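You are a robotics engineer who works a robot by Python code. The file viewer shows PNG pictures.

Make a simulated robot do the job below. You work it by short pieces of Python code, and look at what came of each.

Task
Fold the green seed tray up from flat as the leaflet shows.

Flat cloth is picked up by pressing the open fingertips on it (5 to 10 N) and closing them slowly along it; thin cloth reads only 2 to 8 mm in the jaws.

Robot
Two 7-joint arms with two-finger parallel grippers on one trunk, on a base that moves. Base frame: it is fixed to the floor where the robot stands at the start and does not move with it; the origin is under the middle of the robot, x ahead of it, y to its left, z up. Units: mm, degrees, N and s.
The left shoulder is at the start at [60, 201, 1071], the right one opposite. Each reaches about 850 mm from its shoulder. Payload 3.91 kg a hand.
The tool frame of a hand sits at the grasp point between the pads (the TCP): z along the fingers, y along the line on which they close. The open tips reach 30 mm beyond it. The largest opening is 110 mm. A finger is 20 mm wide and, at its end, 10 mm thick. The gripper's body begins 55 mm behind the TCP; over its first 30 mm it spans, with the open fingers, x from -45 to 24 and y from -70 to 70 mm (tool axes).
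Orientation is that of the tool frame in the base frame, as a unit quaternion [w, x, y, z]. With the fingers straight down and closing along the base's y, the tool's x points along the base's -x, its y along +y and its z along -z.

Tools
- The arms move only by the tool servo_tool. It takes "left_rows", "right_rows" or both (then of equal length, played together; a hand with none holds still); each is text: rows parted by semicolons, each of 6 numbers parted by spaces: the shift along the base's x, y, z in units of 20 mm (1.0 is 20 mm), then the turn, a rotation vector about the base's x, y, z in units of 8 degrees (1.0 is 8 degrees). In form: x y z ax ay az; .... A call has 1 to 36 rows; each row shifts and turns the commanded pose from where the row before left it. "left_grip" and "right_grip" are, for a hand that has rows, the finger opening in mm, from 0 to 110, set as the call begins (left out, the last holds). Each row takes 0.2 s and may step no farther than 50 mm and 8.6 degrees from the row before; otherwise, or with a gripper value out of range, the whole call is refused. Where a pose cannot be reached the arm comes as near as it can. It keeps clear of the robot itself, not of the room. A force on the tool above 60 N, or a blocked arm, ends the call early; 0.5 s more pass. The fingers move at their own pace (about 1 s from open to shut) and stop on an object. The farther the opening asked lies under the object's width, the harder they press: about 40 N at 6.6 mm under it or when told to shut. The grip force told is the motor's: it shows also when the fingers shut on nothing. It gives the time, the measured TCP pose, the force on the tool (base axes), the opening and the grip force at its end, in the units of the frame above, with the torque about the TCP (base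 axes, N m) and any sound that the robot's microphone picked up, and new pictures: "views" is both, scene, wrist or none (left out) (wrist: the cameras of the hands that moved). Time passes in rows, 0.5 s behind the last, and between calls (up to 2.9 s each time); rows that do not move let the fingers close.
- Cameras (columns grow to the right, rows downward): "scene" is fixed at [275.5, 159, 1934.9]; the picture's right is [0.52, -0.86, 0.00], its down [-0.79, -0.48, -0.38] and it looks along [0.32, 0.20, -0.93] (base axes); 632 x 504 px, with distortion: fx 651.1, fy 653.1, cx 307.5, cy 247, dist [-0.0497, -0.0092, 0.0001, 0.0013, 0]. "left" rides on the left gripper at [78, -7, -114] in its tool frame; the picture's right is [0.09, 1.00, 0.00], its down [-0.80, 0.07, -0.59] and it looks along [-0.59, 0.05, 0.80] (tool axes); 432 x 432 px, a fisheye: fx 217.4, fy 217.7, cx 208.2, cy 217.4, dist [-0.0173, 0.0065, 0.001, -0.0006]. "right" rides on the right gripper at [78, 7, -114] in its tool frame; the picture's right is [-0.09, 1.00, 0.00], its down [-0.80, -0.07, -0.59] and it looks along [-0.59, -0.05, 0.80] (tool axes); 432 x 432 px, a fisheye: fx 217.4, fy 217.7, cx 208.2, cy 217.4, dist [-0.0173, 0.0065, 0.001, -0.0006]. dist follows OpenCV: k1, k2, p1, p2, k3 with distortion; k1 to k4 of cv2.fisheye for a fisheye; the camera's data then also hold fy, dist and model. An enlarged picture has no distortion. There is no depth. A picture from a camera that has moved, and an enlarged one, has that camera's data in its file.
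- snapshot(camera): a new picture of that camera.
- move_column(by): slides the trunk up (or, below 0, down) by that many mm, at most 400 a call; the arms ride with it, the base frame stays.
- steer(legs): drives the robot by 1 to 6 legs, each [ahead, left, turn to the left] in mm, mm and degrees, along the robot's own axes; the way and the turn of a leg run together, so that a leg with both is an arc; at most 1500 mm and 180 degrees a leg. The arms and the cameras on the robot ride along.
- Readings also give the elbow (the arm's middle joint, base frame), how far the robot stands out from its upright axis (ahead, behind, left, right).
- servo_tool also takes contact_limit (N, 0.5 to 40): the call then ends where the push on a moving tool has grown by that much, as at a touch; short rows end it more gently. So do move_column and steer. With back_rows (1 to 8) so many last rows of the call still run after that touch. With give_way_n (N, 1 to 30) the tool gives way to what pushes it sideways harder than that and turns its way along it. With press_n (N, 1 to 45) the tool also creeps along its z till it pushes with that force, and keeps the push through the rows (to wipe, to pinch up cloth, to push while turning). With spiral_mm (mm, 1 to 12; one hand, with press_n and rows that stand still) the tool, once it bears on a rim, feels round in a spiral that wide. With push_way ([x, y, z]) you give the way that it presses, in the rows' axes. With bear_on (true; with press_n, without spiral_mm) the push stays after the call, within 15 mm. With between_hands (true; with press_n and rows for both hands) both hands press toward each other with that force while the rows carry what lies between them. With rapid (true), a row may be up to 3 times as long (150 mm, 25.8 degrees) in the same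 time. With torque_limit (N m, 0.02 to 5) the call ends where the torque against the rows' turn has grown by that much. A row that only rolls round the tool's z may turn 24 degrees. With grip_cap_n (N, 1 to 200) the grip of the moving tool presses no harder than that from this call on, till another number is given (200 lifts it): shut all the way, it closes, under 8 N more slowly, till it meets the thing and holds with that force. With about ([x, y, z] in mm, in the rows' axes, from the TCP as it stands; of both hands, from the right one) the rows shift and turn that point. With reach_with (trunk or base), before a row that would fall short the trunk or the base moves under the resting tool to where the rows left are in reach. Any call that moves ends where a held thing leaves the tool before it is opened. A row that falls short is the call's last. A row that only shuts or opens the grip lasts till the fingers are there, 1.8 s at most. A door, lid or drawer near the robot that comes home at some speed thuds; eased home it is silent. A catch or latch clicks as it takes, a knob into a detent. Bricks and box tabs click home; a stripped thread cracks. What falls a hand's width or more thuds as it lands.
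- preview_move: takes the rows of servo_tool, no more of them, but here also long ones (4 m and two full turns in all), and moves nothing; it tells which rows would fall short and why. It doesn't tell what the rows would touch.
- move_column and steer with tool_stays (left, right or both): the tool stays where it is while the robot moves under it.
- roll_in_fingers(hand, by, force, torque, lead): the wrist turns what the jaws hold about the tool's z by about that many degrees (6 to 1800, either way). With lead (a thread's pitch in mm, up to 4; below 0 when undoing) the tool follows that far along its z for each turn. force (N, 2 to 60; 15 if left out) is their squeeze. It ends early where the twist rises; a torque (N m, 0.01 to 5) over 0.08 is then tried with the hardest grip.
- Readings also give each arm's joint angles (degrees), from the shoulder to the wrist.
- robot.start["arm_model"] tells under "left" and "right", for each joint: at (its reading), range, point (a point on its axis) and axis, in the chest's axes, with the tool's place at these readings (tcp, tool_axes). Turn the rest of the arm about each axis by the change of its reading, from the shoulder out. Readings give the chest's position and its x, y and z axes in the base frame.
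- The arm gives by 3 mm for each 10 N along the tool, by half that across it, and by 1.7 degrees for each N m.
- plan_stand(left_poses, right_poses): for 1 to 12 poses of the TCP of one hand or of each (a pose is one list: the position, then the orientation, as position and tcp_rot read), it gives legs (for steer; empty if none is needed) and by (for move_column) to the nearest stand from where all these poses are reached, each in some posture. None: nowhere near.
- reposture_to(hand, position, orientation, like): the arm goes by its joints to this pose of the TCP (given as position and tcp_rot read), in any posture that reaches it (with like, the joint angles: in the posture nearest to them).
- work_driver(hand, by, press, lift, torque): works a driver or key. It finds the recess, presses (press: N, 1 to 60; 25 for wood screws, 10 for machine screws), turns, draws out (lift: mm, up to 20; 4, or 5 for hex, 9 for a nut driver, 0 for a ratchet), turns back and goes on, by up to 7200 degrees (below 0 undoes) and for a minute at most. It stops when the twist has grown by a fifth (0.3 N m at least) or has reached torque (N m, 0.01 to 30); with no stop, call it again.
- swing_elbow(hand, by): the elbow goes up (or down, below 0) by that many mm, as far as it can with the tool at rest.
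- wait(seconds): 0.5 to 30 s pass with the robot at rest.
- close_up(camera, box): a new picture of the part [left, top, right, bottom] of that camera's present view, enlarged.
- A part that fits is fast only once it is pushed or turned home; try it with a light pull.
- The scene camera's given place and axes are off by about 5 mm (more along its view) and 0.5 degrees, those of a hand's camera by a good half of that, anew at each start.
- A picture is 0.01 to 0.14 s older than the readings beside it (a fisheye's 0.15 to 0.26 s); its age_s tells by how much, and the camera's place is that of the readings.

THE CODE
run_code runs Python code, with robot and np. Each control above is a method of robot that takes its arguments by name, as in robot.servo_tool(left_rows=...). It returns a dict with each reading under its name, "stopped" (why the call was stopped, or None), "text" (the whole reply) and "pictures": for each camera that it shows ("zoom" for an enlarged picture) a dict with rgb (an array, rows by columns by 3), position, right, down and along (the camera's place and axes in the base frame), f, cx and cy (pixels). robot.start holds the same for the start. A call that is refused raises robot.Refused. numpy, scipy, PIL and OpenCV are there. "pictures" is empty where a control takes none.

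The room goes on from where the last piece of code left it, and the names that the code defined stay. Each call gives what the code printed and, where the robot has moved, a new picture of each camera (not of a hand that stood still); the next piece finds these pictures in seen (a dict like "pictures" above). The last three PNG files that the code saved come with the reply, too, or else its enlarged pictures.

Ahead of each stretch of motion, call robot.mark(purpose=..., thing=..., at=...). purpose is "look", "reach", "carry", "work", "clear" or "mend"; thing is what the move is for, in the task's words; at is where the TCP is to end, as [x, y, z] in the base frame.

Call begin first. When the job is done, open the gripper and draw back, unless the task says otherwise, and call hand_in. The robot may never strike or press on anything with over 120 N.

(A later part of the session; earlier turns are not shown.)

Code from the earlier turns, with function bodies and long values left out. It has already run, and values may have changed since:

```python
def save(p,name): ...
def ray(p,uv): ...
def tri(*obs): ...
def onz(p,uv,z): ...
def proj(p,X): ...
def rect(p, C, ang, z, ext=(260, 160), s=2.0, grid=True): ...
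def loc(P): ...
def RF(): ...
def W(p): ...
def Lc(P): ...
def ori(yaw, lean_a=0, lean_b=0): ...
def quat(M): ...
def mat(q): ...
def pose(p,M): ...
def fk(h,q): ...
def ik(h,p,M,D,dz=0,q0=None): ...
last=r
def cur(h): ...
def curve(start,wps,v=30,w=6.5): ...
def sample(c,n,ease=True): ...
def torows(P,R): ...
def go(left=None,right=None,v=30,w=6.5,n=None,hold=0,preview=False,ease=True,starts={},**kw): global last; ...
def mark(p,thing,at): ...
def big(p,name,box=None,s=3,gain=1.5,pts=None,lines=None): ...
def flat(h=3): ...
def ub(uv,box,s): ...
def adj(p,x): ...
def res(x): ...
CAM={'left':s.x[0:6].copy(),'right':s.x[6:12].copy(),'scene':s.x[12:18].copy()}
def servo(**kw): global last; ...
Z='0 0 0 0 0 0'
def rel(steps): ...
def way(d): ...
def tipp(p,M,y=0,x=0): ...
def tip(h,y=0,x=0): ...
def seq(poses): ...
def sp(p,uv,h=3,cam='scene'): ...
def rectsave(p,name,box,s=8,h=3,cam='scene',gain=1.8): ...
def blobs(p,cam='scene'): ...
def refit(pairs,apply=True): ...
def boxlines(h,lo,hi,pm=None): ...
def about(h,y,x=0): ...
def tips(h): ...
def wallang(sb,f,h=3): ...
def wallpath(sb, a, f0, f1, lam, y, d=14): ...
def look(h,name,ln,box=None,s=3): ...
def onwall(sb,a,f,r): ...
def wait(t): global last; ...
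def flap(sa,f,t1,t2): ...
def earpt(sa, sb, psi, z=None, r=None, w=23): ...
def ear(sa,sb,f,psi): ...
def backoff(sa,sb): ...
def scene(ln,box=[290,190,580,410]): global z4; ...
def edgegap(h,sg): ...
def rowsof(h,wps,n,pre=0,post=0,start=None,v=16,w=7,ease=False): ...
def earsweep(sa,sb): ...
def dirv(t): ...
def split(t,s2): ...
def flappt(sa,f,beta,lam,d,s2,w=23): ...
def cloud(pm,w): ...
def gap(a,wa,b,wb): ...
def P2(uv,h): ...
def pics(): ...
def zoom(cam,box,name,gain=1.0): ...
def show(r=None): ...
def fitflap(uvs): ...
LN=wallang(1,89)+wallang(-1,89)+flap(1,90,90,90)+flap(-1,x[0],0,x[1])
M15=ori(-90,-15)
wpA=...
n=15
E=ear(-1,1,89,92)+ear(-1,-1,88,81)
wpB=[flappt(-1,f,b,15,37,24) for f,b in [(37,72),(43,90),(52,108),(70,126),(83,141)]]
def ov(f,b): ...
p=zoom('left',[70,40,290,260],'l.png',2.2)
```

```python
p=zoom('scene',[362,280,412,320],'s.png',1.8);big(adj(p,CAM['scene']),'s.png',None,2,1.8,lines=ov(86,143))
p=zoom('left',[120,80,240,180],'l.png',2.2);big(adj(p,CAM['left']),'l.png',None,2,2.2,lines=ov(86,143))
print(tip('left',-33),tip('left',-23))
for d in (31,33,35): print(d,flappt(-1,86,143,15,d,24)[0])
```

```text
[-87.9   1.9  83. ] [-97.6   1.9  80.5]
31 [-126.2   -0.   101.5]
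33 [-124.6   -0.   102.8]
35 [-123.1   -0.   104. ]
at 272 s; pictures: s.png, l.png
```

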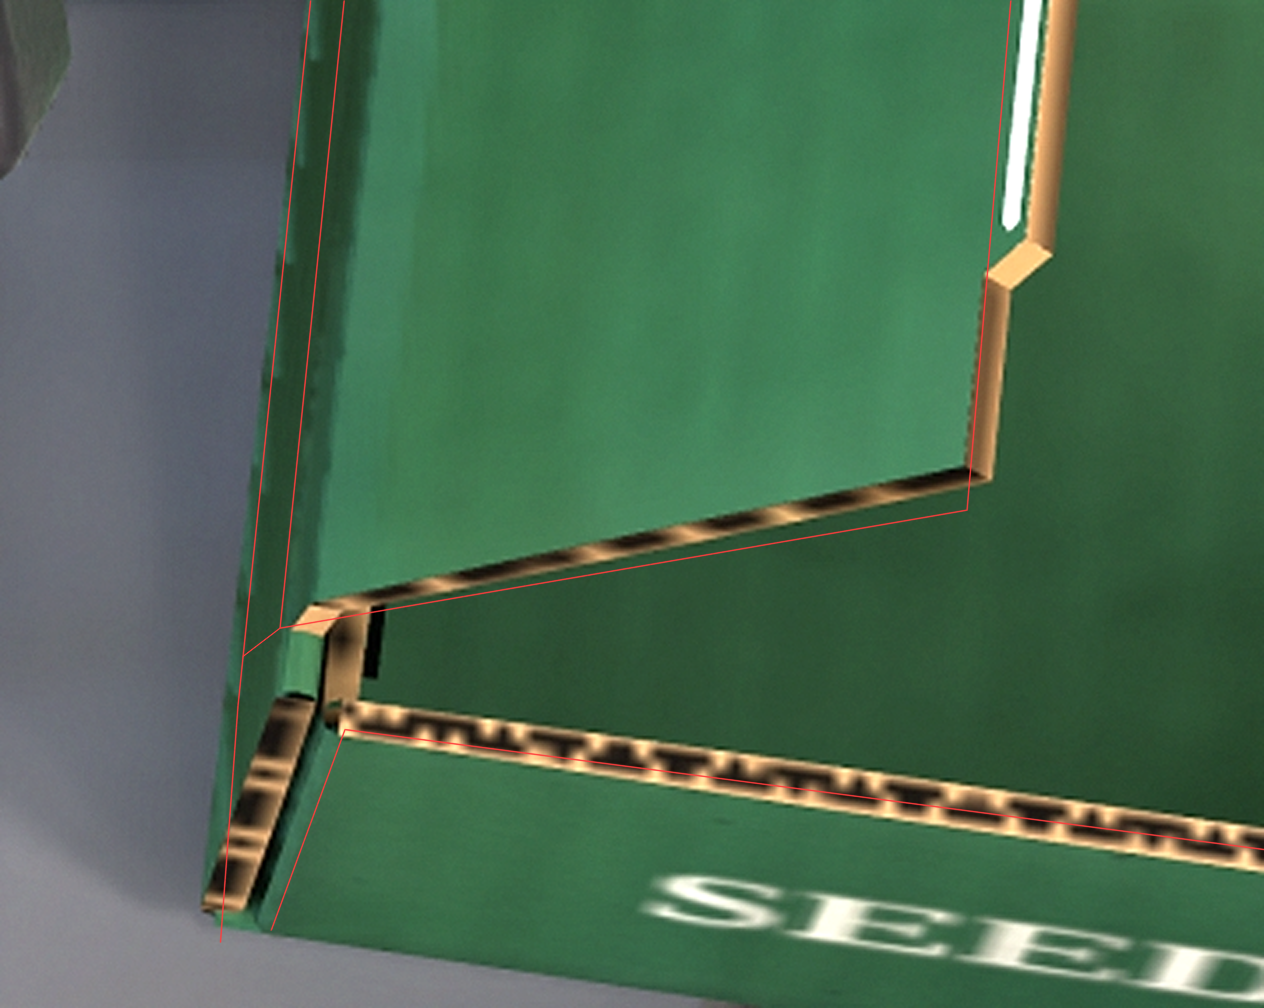

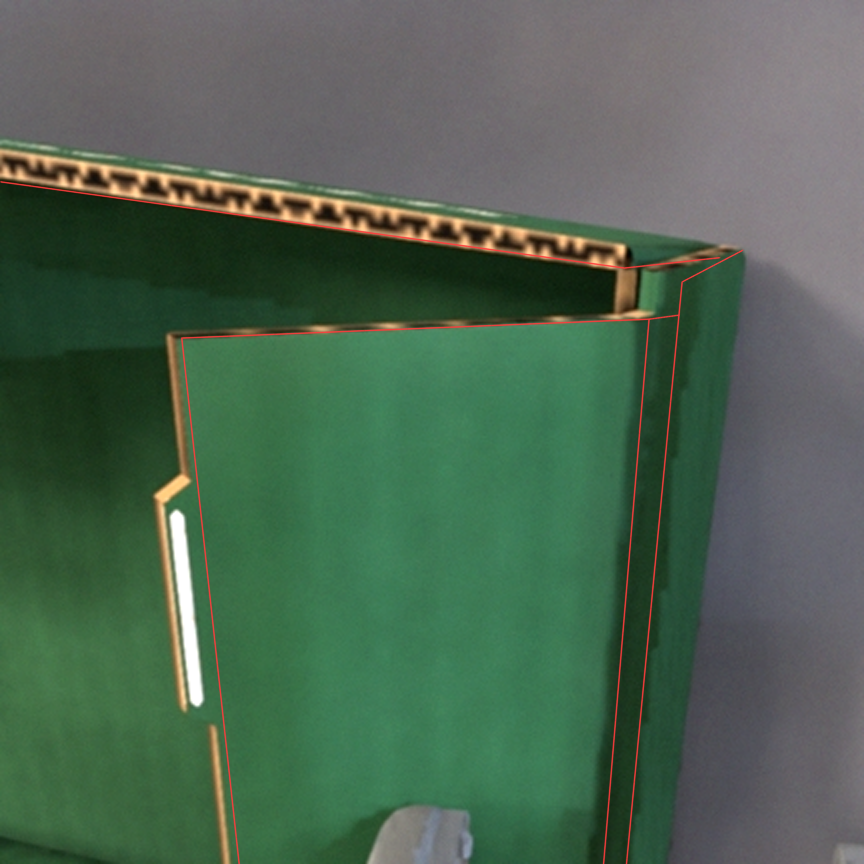

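```python
print(flappt(-1,90,137,15,29,24)[0],wpB[-1][0],cur('left')[0])
wpC=[flappt(-1,f,b,lam,29,24,w) for f,b,lam,w in [(88,151,15,21),(88,165,14,17),(88,182,12,16),(88,200,10,16),(88.5,216,8,16)]]
for p,M in wpC: print(p,'lead',p+M@[0,-16,30],'trail',p+M@[0,16,30])
ML30=ori(-90,0,-30)
wpD=[tipp([-89.5,0,36],ori(-90,-3,-12),-11),tipp([-90,1,22],ML30,-11)]
wpE=[tipp([-105,1,17],ML30)]
print([x[0] for x in wpD+wpE])
go(left=wpC+wpD+wpE,v=10,preview=True)
```

```text
[-126.4   -0.   102.7] [-125.3   -0.   105.9] [-127.5    1.9  103.6]
[-121.    -0.    97.5] lead [-97.8  -0.   72.6] trail [-128.7   -0.    64.3]
[-112.6   -0.    92.1] lead [-89.8  -0.   66.9] trail [-120.9   -0.    59.1]
[-108.4   -0.    86.5] lead [-86.5   0.   60.5] trail [-117.8   -0.    53.9]
[-107.1   -0.    80.2] lead [-86.2   0.   53.5] trail [-117.7   -0.    47.9]
[-107.3   -0.    75.2] lead [-87.3   0.   47.8] trail [-119.    -0.    43.3]
[array([-102. ,   -6.2,   64.7]), array([-101.,  -14.,   48.]), array([-105.,  -14.,   43.])]
11 every row is in reach
at 272 s; pictures: scene
```

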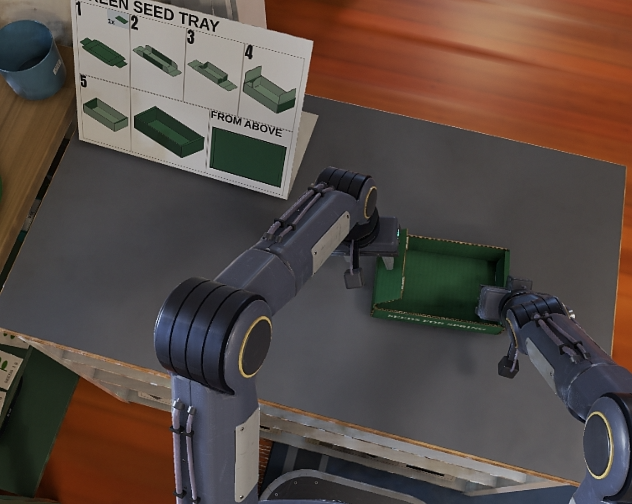

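```python
mark('work','left inner wall',wpC[-1][0])
go(left=wpC,v=7,starts={'left':(np.array([-126.6,1,103.2]),cur('left')[1])},left_grip=32,contact_limit=14)
p=zoom('scene',[362,270,422,320],'s.png',1.8);big(adj(p,CAM['scene']),'s.png',None,2,1.8,lines=ov(88.5,216))
p=zoom('left',[110,60,270,220],'l.png',2.2);big(adj(p,CAM['left']),'l.png',None,2,2.2,lines=ov(88.5,216))
print(tip('left',-16),tip('left',16))
```

```text
t 274.2 stopped: None
  left [-105.3   -0.8   79.6] yaw -89.9 lean [-8.5 -0.3] F [ 0.9 -1.2  5.2] T [-0.01, -0.14, 0.0] w 31.9 1.1
  right [104.2 -14.7  41.3] yaw -90.7 lean [ -0.1 -29.3] F [0.3 0.4 0.5] T [0.24, -0.05, -0.01] w 9.5 19.6
[-85.1  -0.6  52.3] [-116.7   -0.7   47.6]
at 274 s; pictures: scene, left, s.png, l.png
```

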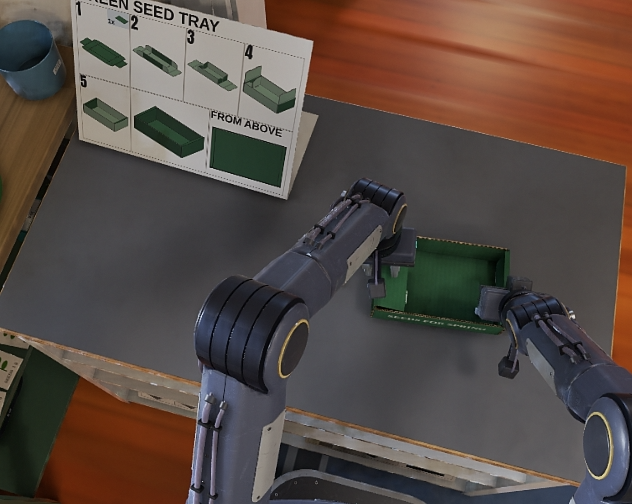

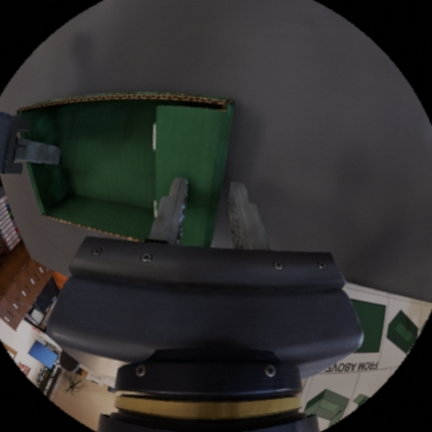

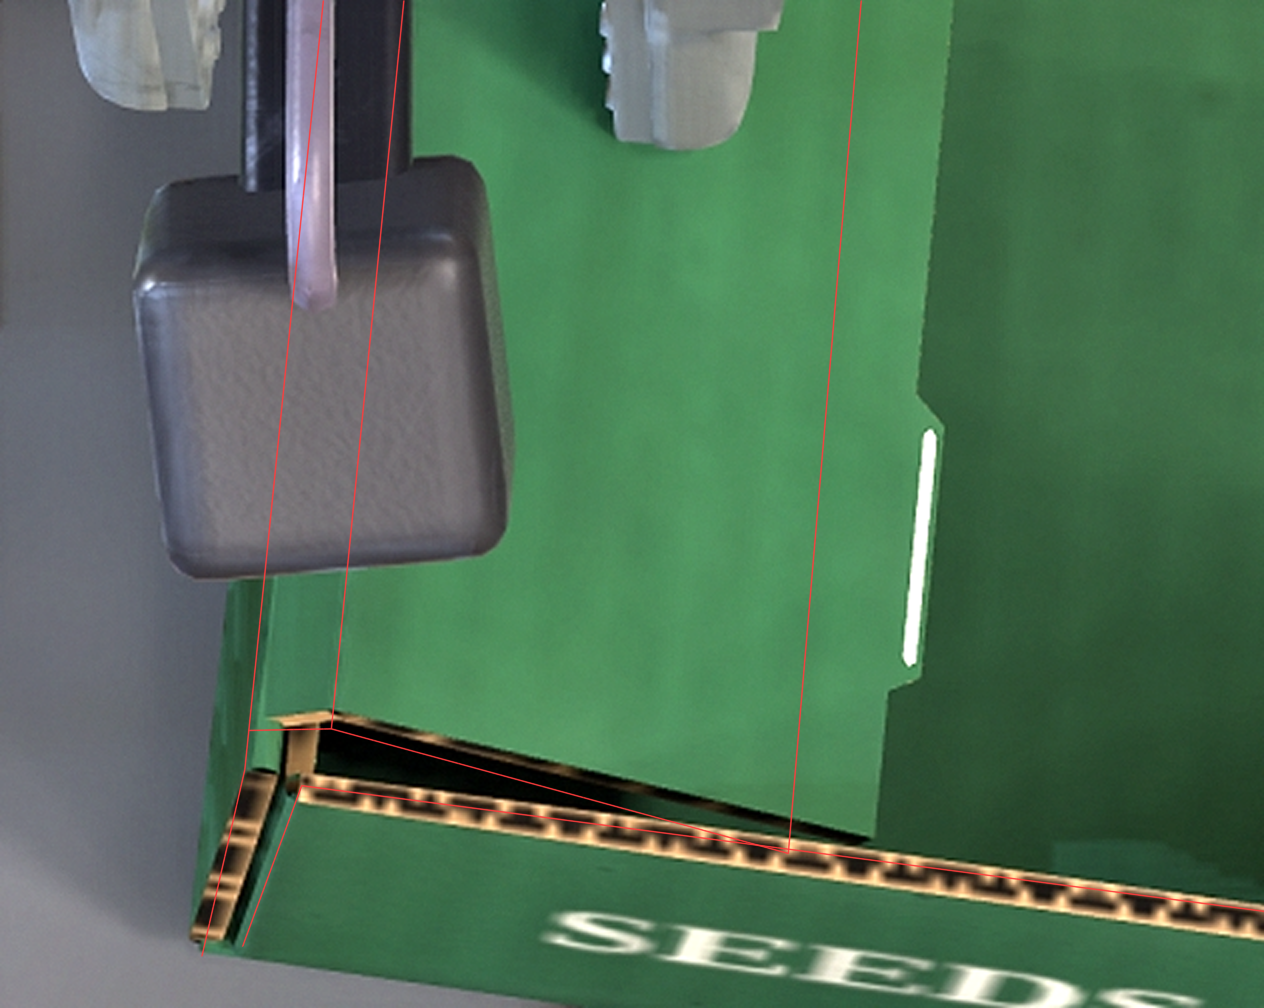

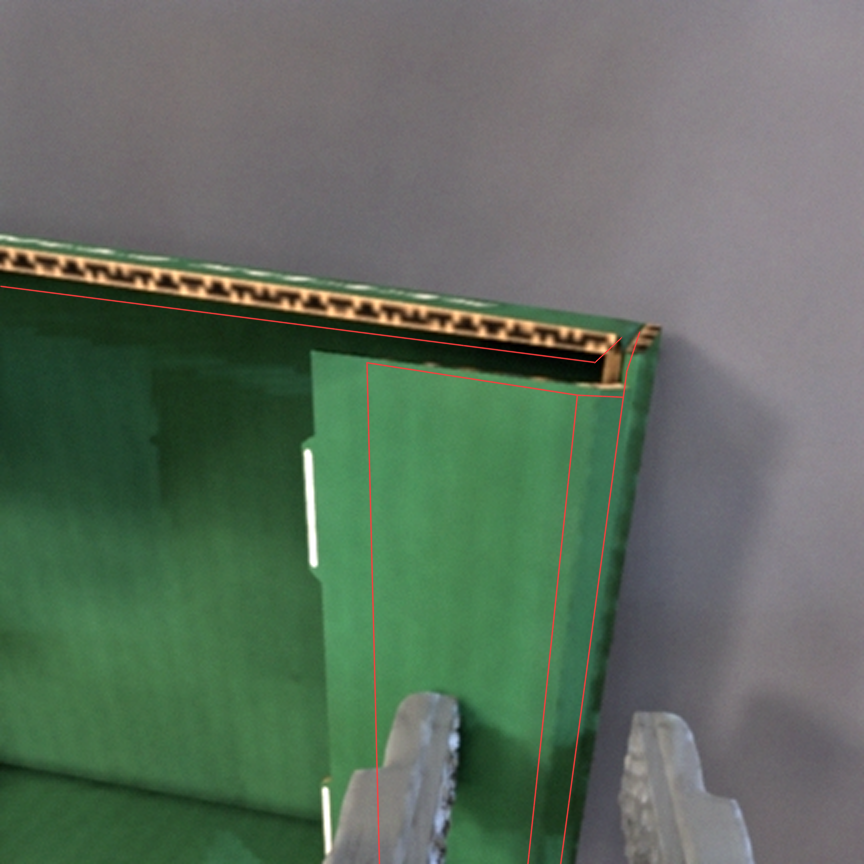

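```python
pL,ML=cur('left');print(tip('left'))
wpD=[tipp([-99.8,0,43],ori(-90,-5,-4)),tipp([-100,1,33],ori(-90,-1.5,-16)),tipp([-100.5,2,20],ML30)]
mark('work','left inner wall',wpD[-1][0])
go(left=wpD,v=6,w=6,left_grip=23,contact_limit=14)
p=zoom('scene',[362,225,432,320],'s.png',1.8);big(adj(p,CAM['scene']),'s.png',None,2,1.8,lines=ov(90,250))
p=zoom('left',[110,60,270,220],'l.png',2.2);big(adj(p,CAM['left']),'l.png',None,2,2.2,lines=ov(90,250))
print(tip('left',-11.5),tip('left',11.5))
```

```text
[-100.9   -0.6   50. ]
t 276.2 stopped: None
  left [-102.2  -13.5   46.2] yaw -89.8 lean [  0.  -30.1] F [ 2.9 -0.3  2.4] T [-0.06, -0.16, -0.07] w 24.3 2.1
  right [104.  -13.4  41.3] yaw -90.6 lean [ -0.2 -29.3] F [-2.4  0.8  0. ] T [0.16, -0.01, -0.1] w 9.5 19.7
[-90.7   1.5  20.3] [-113.7    1.5   20.3]
at 276 s; pictures: scene, left, s.png, l.png
```

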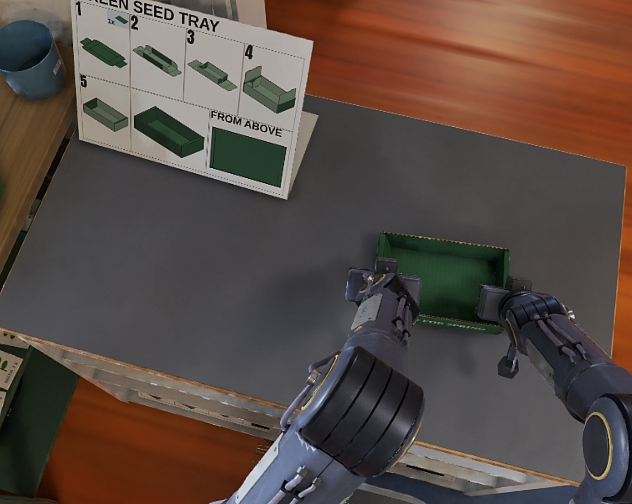

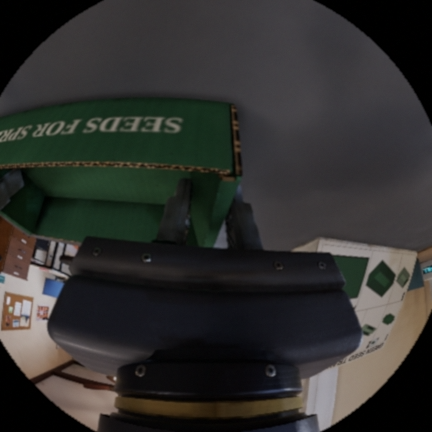

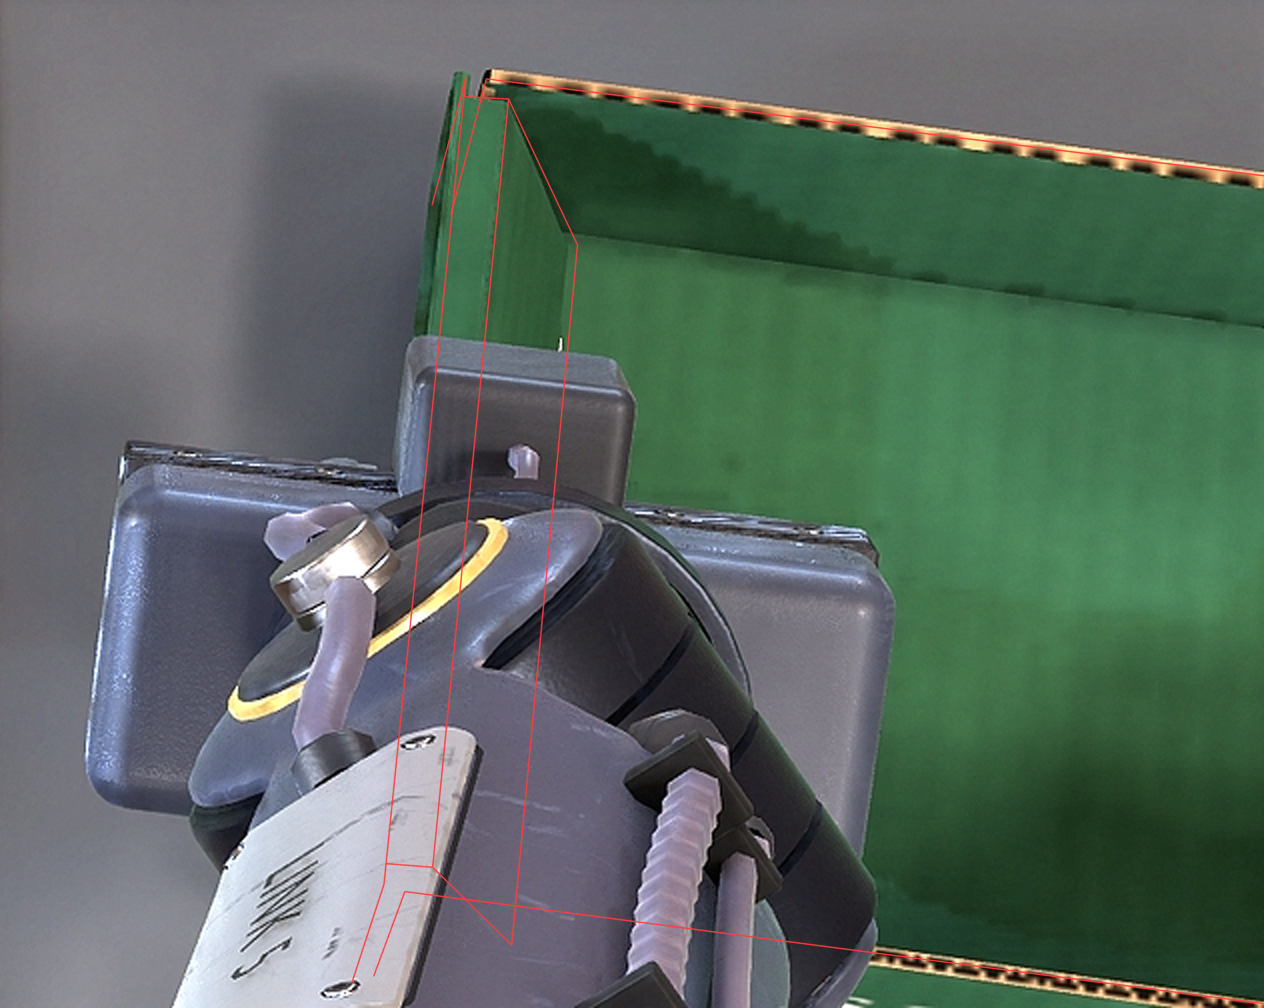

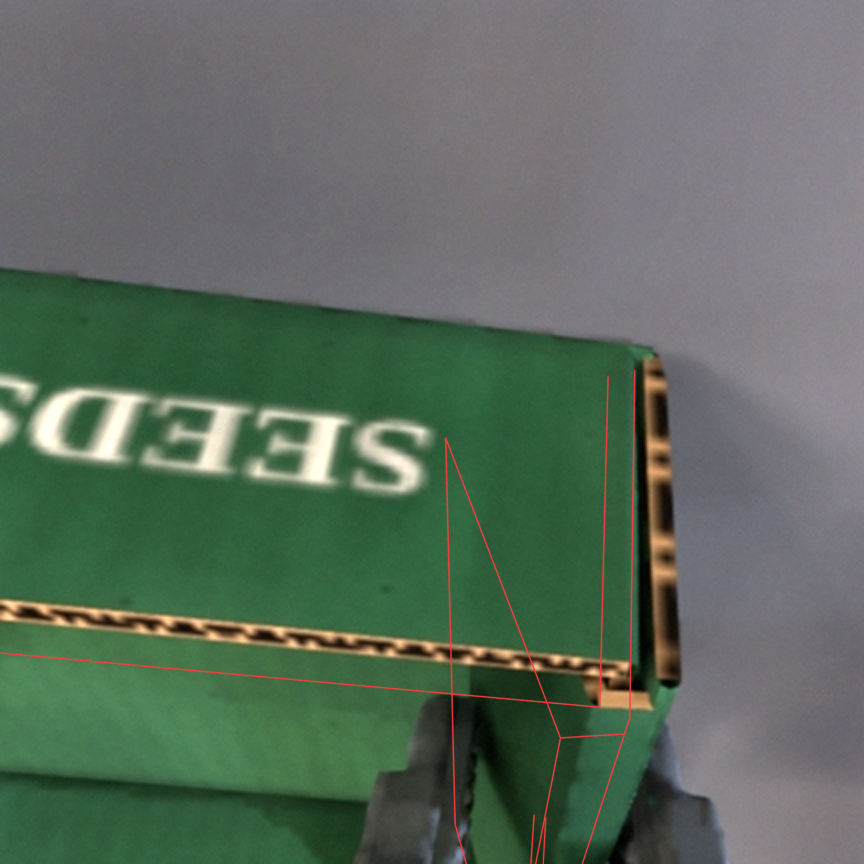

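```python
mark('work','left inner wall',cur('left')[0]+[-5.4,0,-5])
servo(left_rows=rel([[-1.8,0,-1.3],[-1.8,0,-1.3],[-1.8,0,-1.2],[0,0,-1.2],[0,0,0]]),left_grip=0,grip_cap_n=9)
def picsL():
    p=zoom('scene',[366,225,406,270],'s.png',2.0)
    p=zoom('left',[160,90,280,210],'l.png',2.2);big(adj(p,CAM['left']),'l.png',None,2,2.2,lines=[])
picsL()
p=zoom('right',[340,150,432,250],'r.png',1.5);big(adj(p,CAM['right']),'r.png',None,2,1.8,lines=[])
```

```text
t 277.5 stopped: None
  left [-102.4  -11.9   44.1] yaw -89.5 lean [ -0.9 -30.3] F [ 7.1 -2.2 13.9] T [0.08, -0.43, -0.11] w 21.0 6.6
  right [101.7 -13.2  40.5] yaw -90.7 lean [ -0.1 -29.3] F [-5.1  1.4 -0.8] T [0.15, -0.08, -0.14] w 9.5 19.6
at 278 s; pictures: scene, left, s.png, l.png, r.png
```

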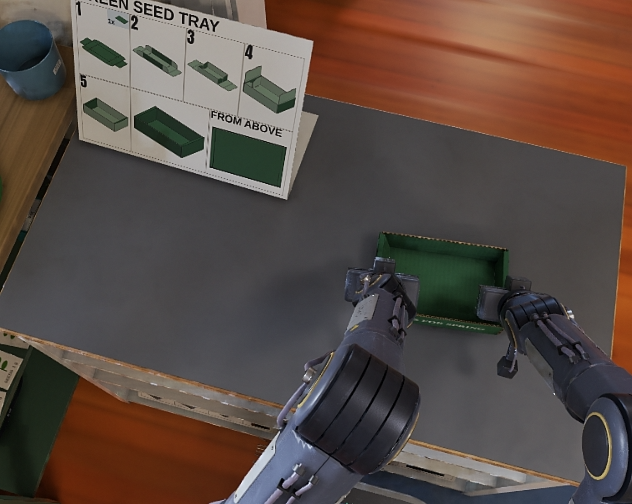

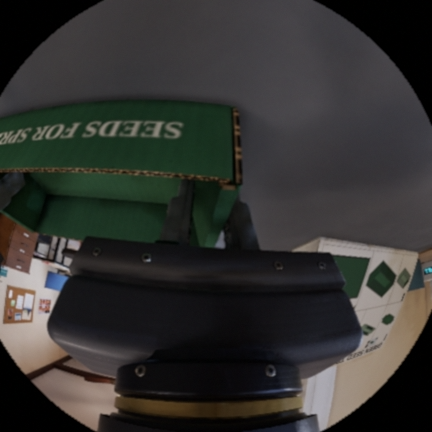

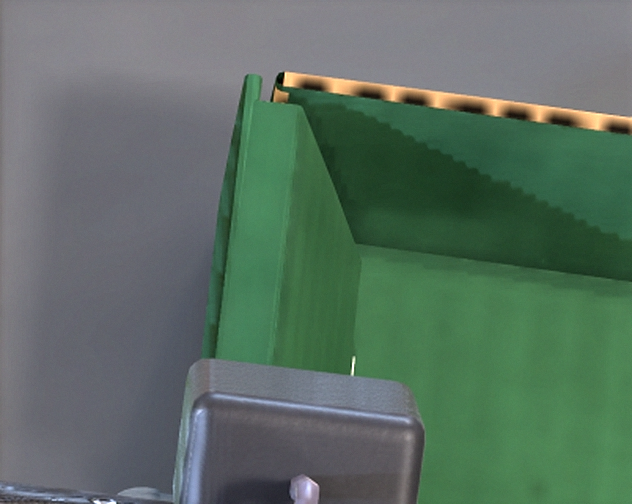

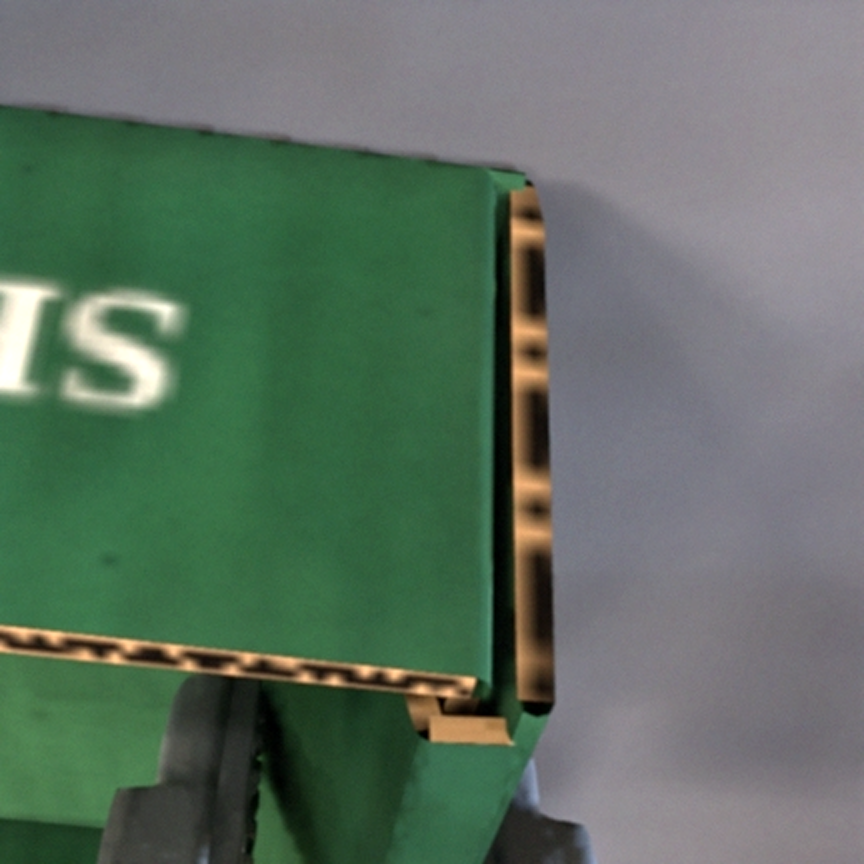

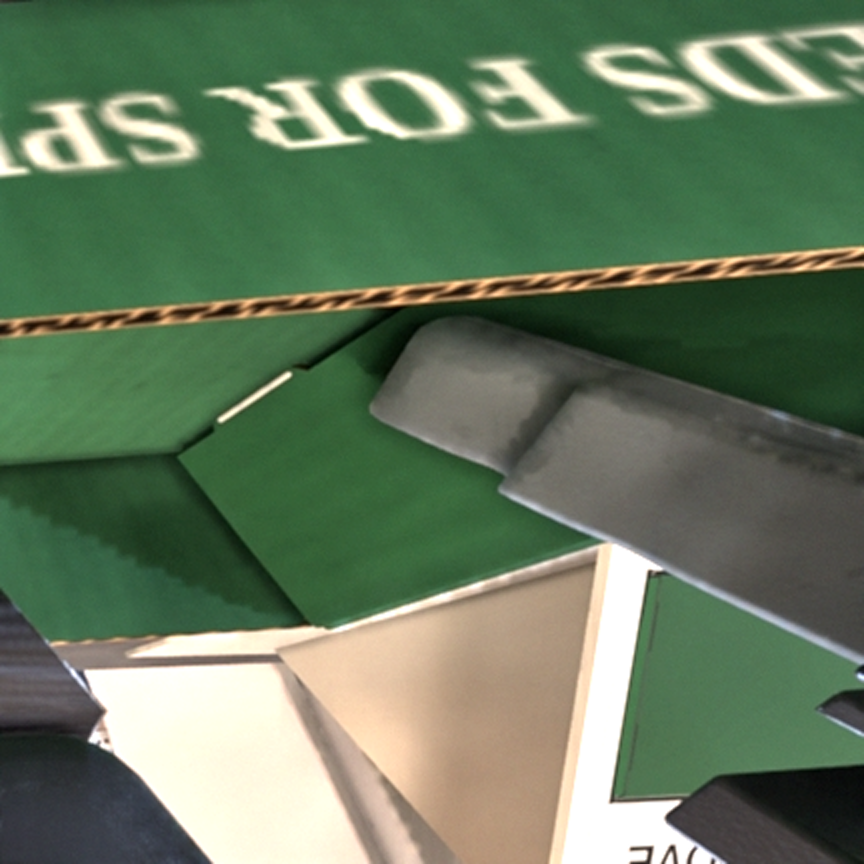

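```python
mark('work','left inner wall',cur('left')[0]+[-3,0,4])
servo(left_rows=rel([[0,0,3.5],[0,0,2.5],[0,0,1.5],[0,0,0],[0,0,0]]),left_grip=0,grip_cap_n=26)
picsL()
p=zoom('right',[340,150,432,250],'r.png',1.5);big(adj(p,CAM['right']),'r.png',None,2,1.8,lines=[])
```

```text
t 278.7 stopped: None
  left [-106.5  -13.1   46.5] yaw -89.9 lean [ -0.1 -30. ] F [4.3 0.  0.4] T [-0.03, -0.1, -0.13] w 8.8 25.3
  right [103.6 -13.8  41.4] yaw -90.2 lean [  0.1 -29.2] F [-3.8 -0.   0. ] T [0.1, 0.01, 0.08] w 9.5 19.7
at 279 s; pictures: scene, left, s.png, l.png, r.png
```

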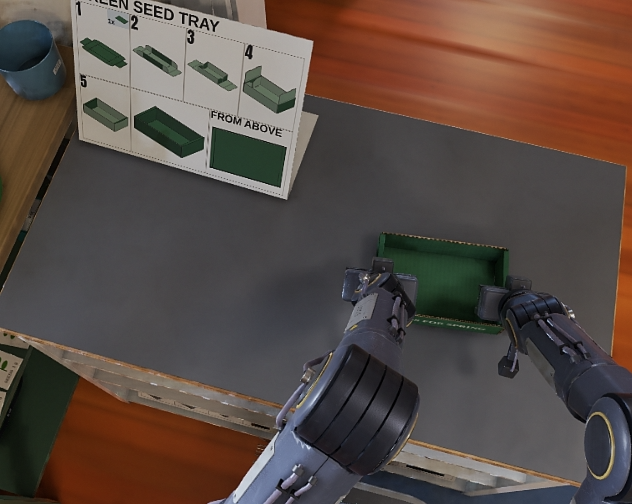

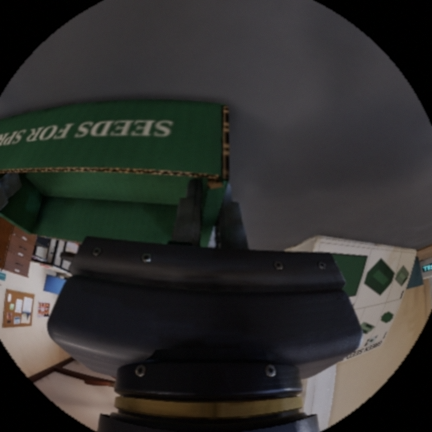

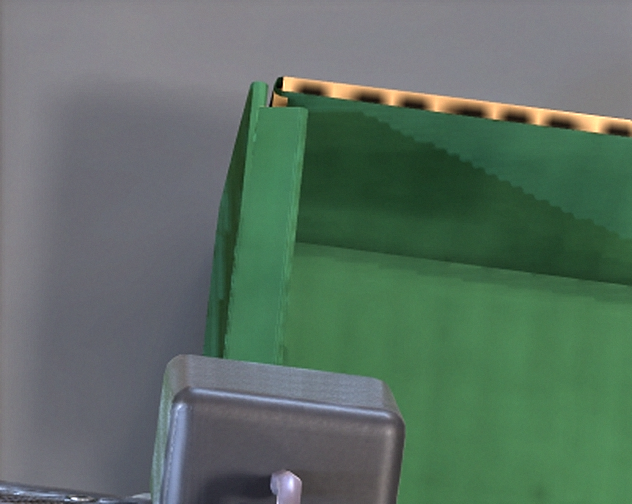

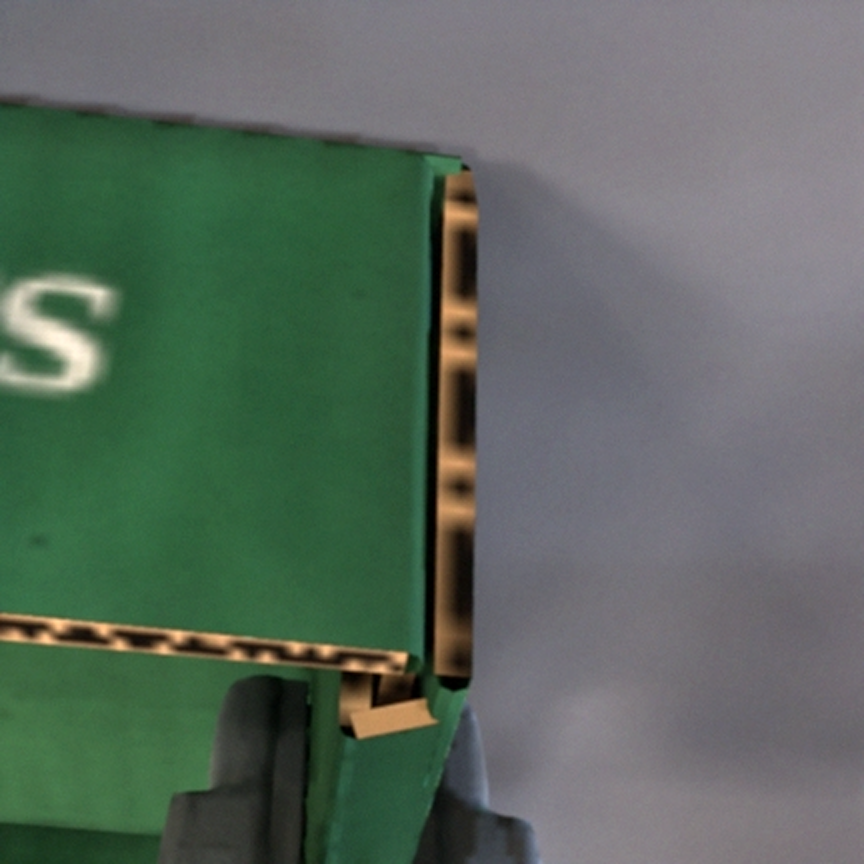

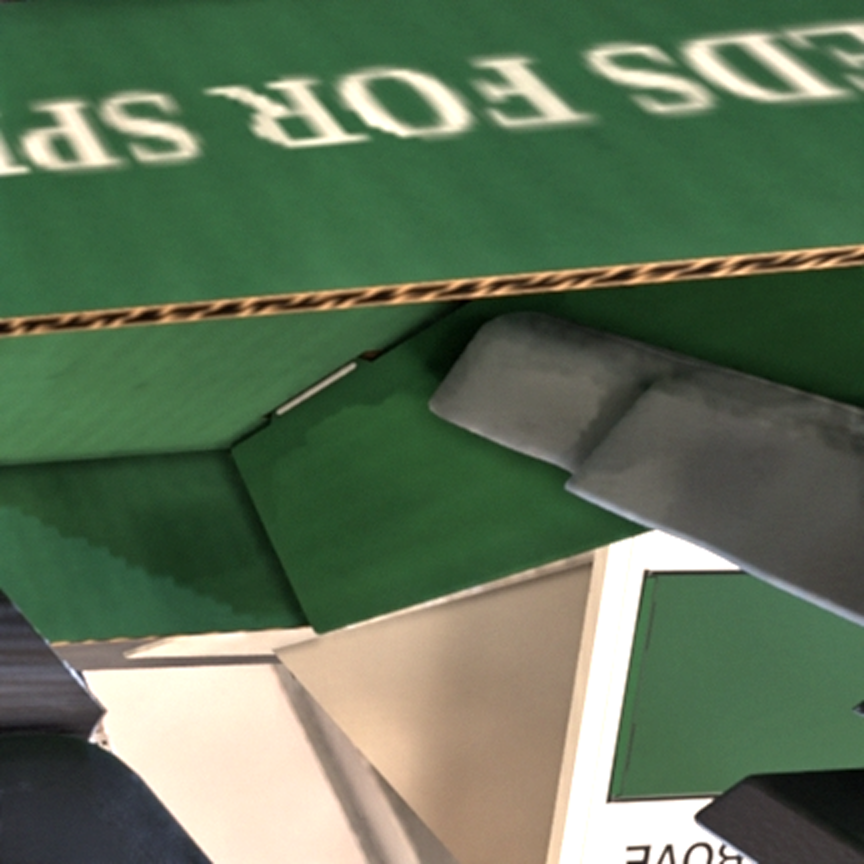

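```python
MQ=ori(0,18)
pR,MR=cur('right')
wpR=[(pR+[-1,4,52],ori(-88,2,-21)),(np.array([25,45,112.]),ori(-45,11,-8)),(np.array([-65,68,103.]),ori(-8,17,-1)),tipp([-102,43,66],MQ,26.7,5)]
c=curve(cur('right'),wpR,32,7);P,R=sample(c,20,False)
for p,r in zip(P,R):
    M=r.as_matrix();T=[p+M@np.array([x,y,30]) for x in (-10,10) for y in (-37,37)]
    print(p,'gapL %.0f'%gap((p,M),54,cur('left'),9)[0],'tips a',np.round([min(t[0] for t in T),max(t[0] for t in T)]),'zmin %.0f'%min(t[2] for t in T))
print(gap(tipp([-102,43,54],MQ,26.7,5),54,cur('left'),9))
go(right=wpR+[tipp([-102,43,38],MQ,26.7,5)],v=32,w=7,preview=True)
print(last['right_joint angles'],last['left_joint angles'],Lc(last['left_elbow']),Lc(last['right_elbow']))
LN=wallang(1,89)+wallang(-1,89)+flap(1,90,90,90)+flap(-1,90,70,110)
scene(LN)
```

```text
[103.6 -13.8  41.4] gapL 84 tips a [ 67. 141.] zmin 10
[103.4 -12.5  70.1] gapL 85 tips a [ 66. 140.] zmin 38
[102.8 -10.5  91.1] gapL 85 tips a [ 65. 139.] zmin 59
[101.3  -7.5  96.6] gapL 86 tips a [ 62. 137.] zmin 64
[ 96.8  -2.6 100.5] gapL 84 tips a [ 56. 133.] zmin 68
[ 89.9   3.6 103.7] gapL 80 tips a [ 49. 125.] zmin 72
[ 80.9  10.8 106.4] gapL 75 tips a [ 39. 115.] zmin 74
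[ 70.6  18.5 108.5] gapL 69 tips a [ 29. 104.] zmin 76
[ 59.3  26.2 110. ] gapL 64 tips a [18. 91.] zmin 78
[ 47.7  33.5 111.1] gapL 60 tips a [ 7. 78.] zmin 79
[ 36.1  39.9 111.8] gapL 56 tips a [-4. 65.] zmin 79
[ 25.3  44.9 112. ] gapL 51 tips a [-13.  53.] zmin 79
[ 15.   49.  111.8] gapL 47 tips a [-22.  40.] zmin 79
[  4.5  52.9 111.3] gapL 44 tips a [-31.  27.] zmin 78
[ -6.4  56.5 110.3] gapL 41 tips a [-40.  13.] zmin 77
[-17.9  59.9 109.1] gapL 39 tips a [-50.  -1.] zmin 76
[-30.3  62.9 107.6] gapL 38 tips a [-60. -17.] zmin 75
[-43.7  65.4 105.9] gapL 34 tips a [-71. -33.] zmin 73
[-58.5  67.4 103.9] gapL 30 tips a [-83. -51.] zmin 71
[-75.8  68.8 101. ] gapL 25 tips a [-97. -72.] zmin 69
[-97.5  69.7  96.1] gapL 19 tips a [-116.  -97.] zmin 64
(np.float64(13.569132308888465), array([-82.7,   6.7, 137.1]))
17 every row is in reach
[-28.0, 48.0, -24.8, 103.1, -22.2, 7.7, 24.8] [-44.4, 52.7, -36.6, 106.1, -21.9, 8.7, 47.8] [-140.  -275.1  467.3] [ 125.4 -275.9  463. ]
at 279 s; pictures: scene, f4.png
```

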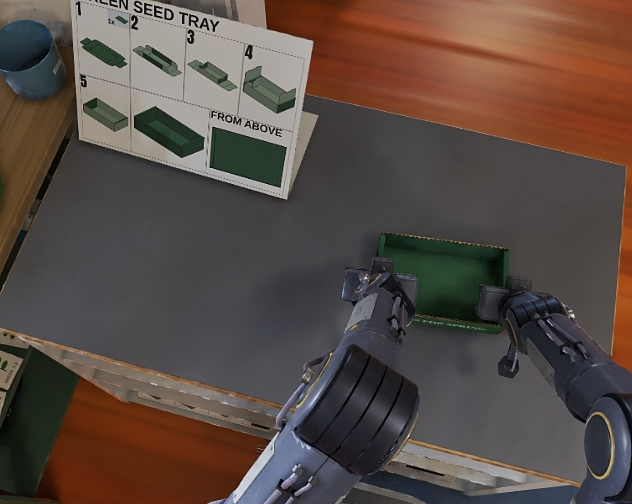

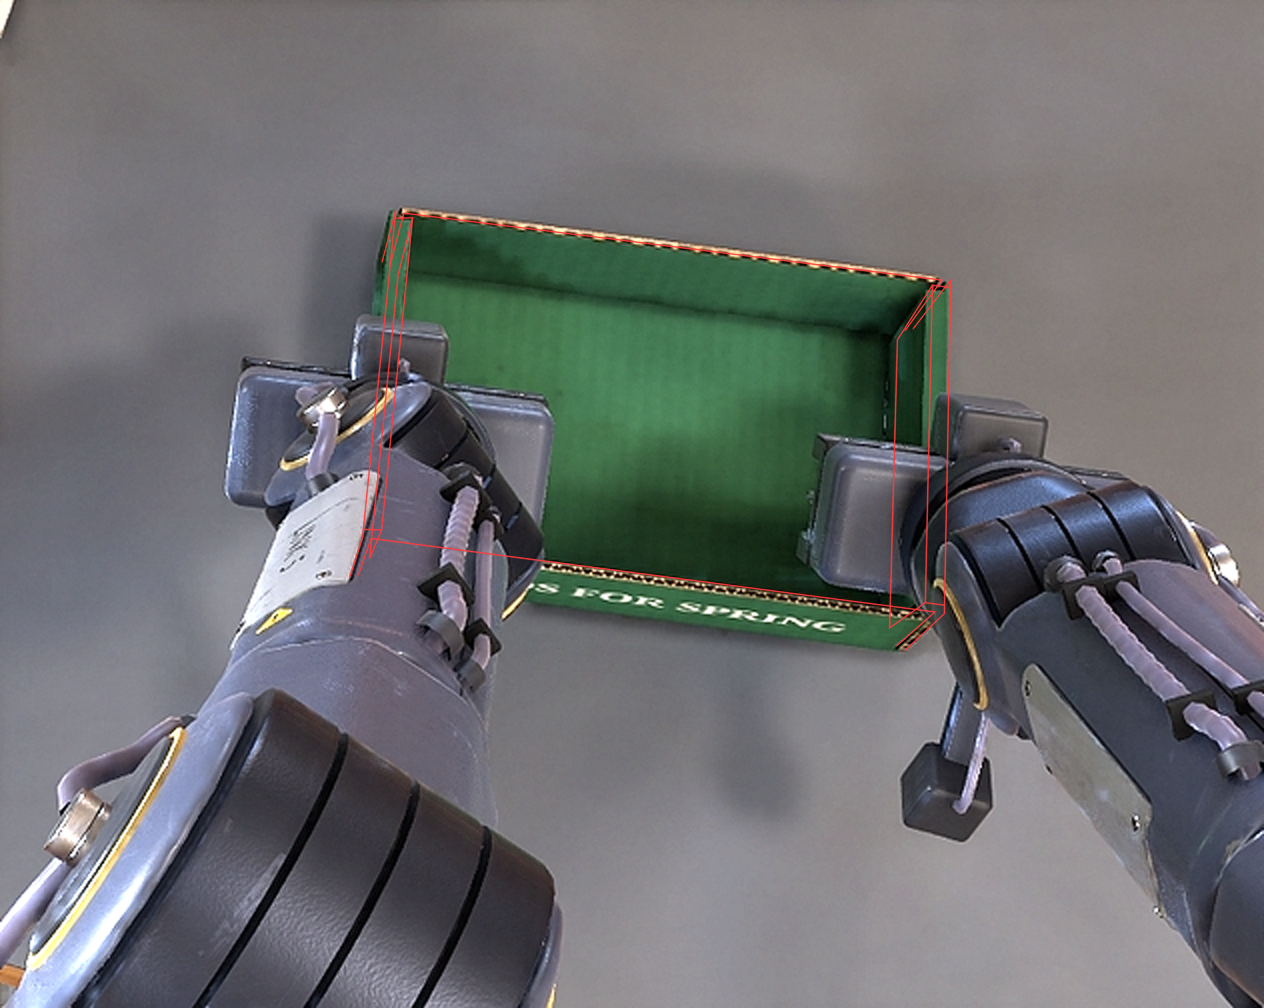

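```python
wpR[-1]=tipp([-102,43,67],MQ,26.7,5)
mark('reach','top of the left inner wall',wpR[-1][0])
servo(right_rows=rowsof('right',wpR,16,pre=2,v=30,w=7,ease=True),right_grip=53.4)
print(tip('right',26.7,5))
scene(LN)
p=zoom('right',[200,90,340,220],'r.png',1.5);big(adj(p,CAM['right']),'r.png',None,2,1.8,lines=[])
p=zoom('left',[160,90,280,210],'l.png',2.2);big(adj(p,CAM['left']),'l.png',None,2,2.2,lines=[])
```

```text
t 283.7 stopped: None
  left [-108.2  -11.8   44.8] yaw -89.9 lean [  0.3 -30. ] F [-0.2 -0.8  0.1] T [0.04, -0.07, -0.06] w 8.8 25.2
  right [-97.1  70.3  97.5] yaw -0.1 lean [18.2 -0.4] F [0.5 0.1 0.6] T [0.0, 0.01, 0.0] w 53.2 0.1
[-101.9   43.8   67.3]
at 284 s; pictures: scene, right, f4.png, r.png, l.png
```

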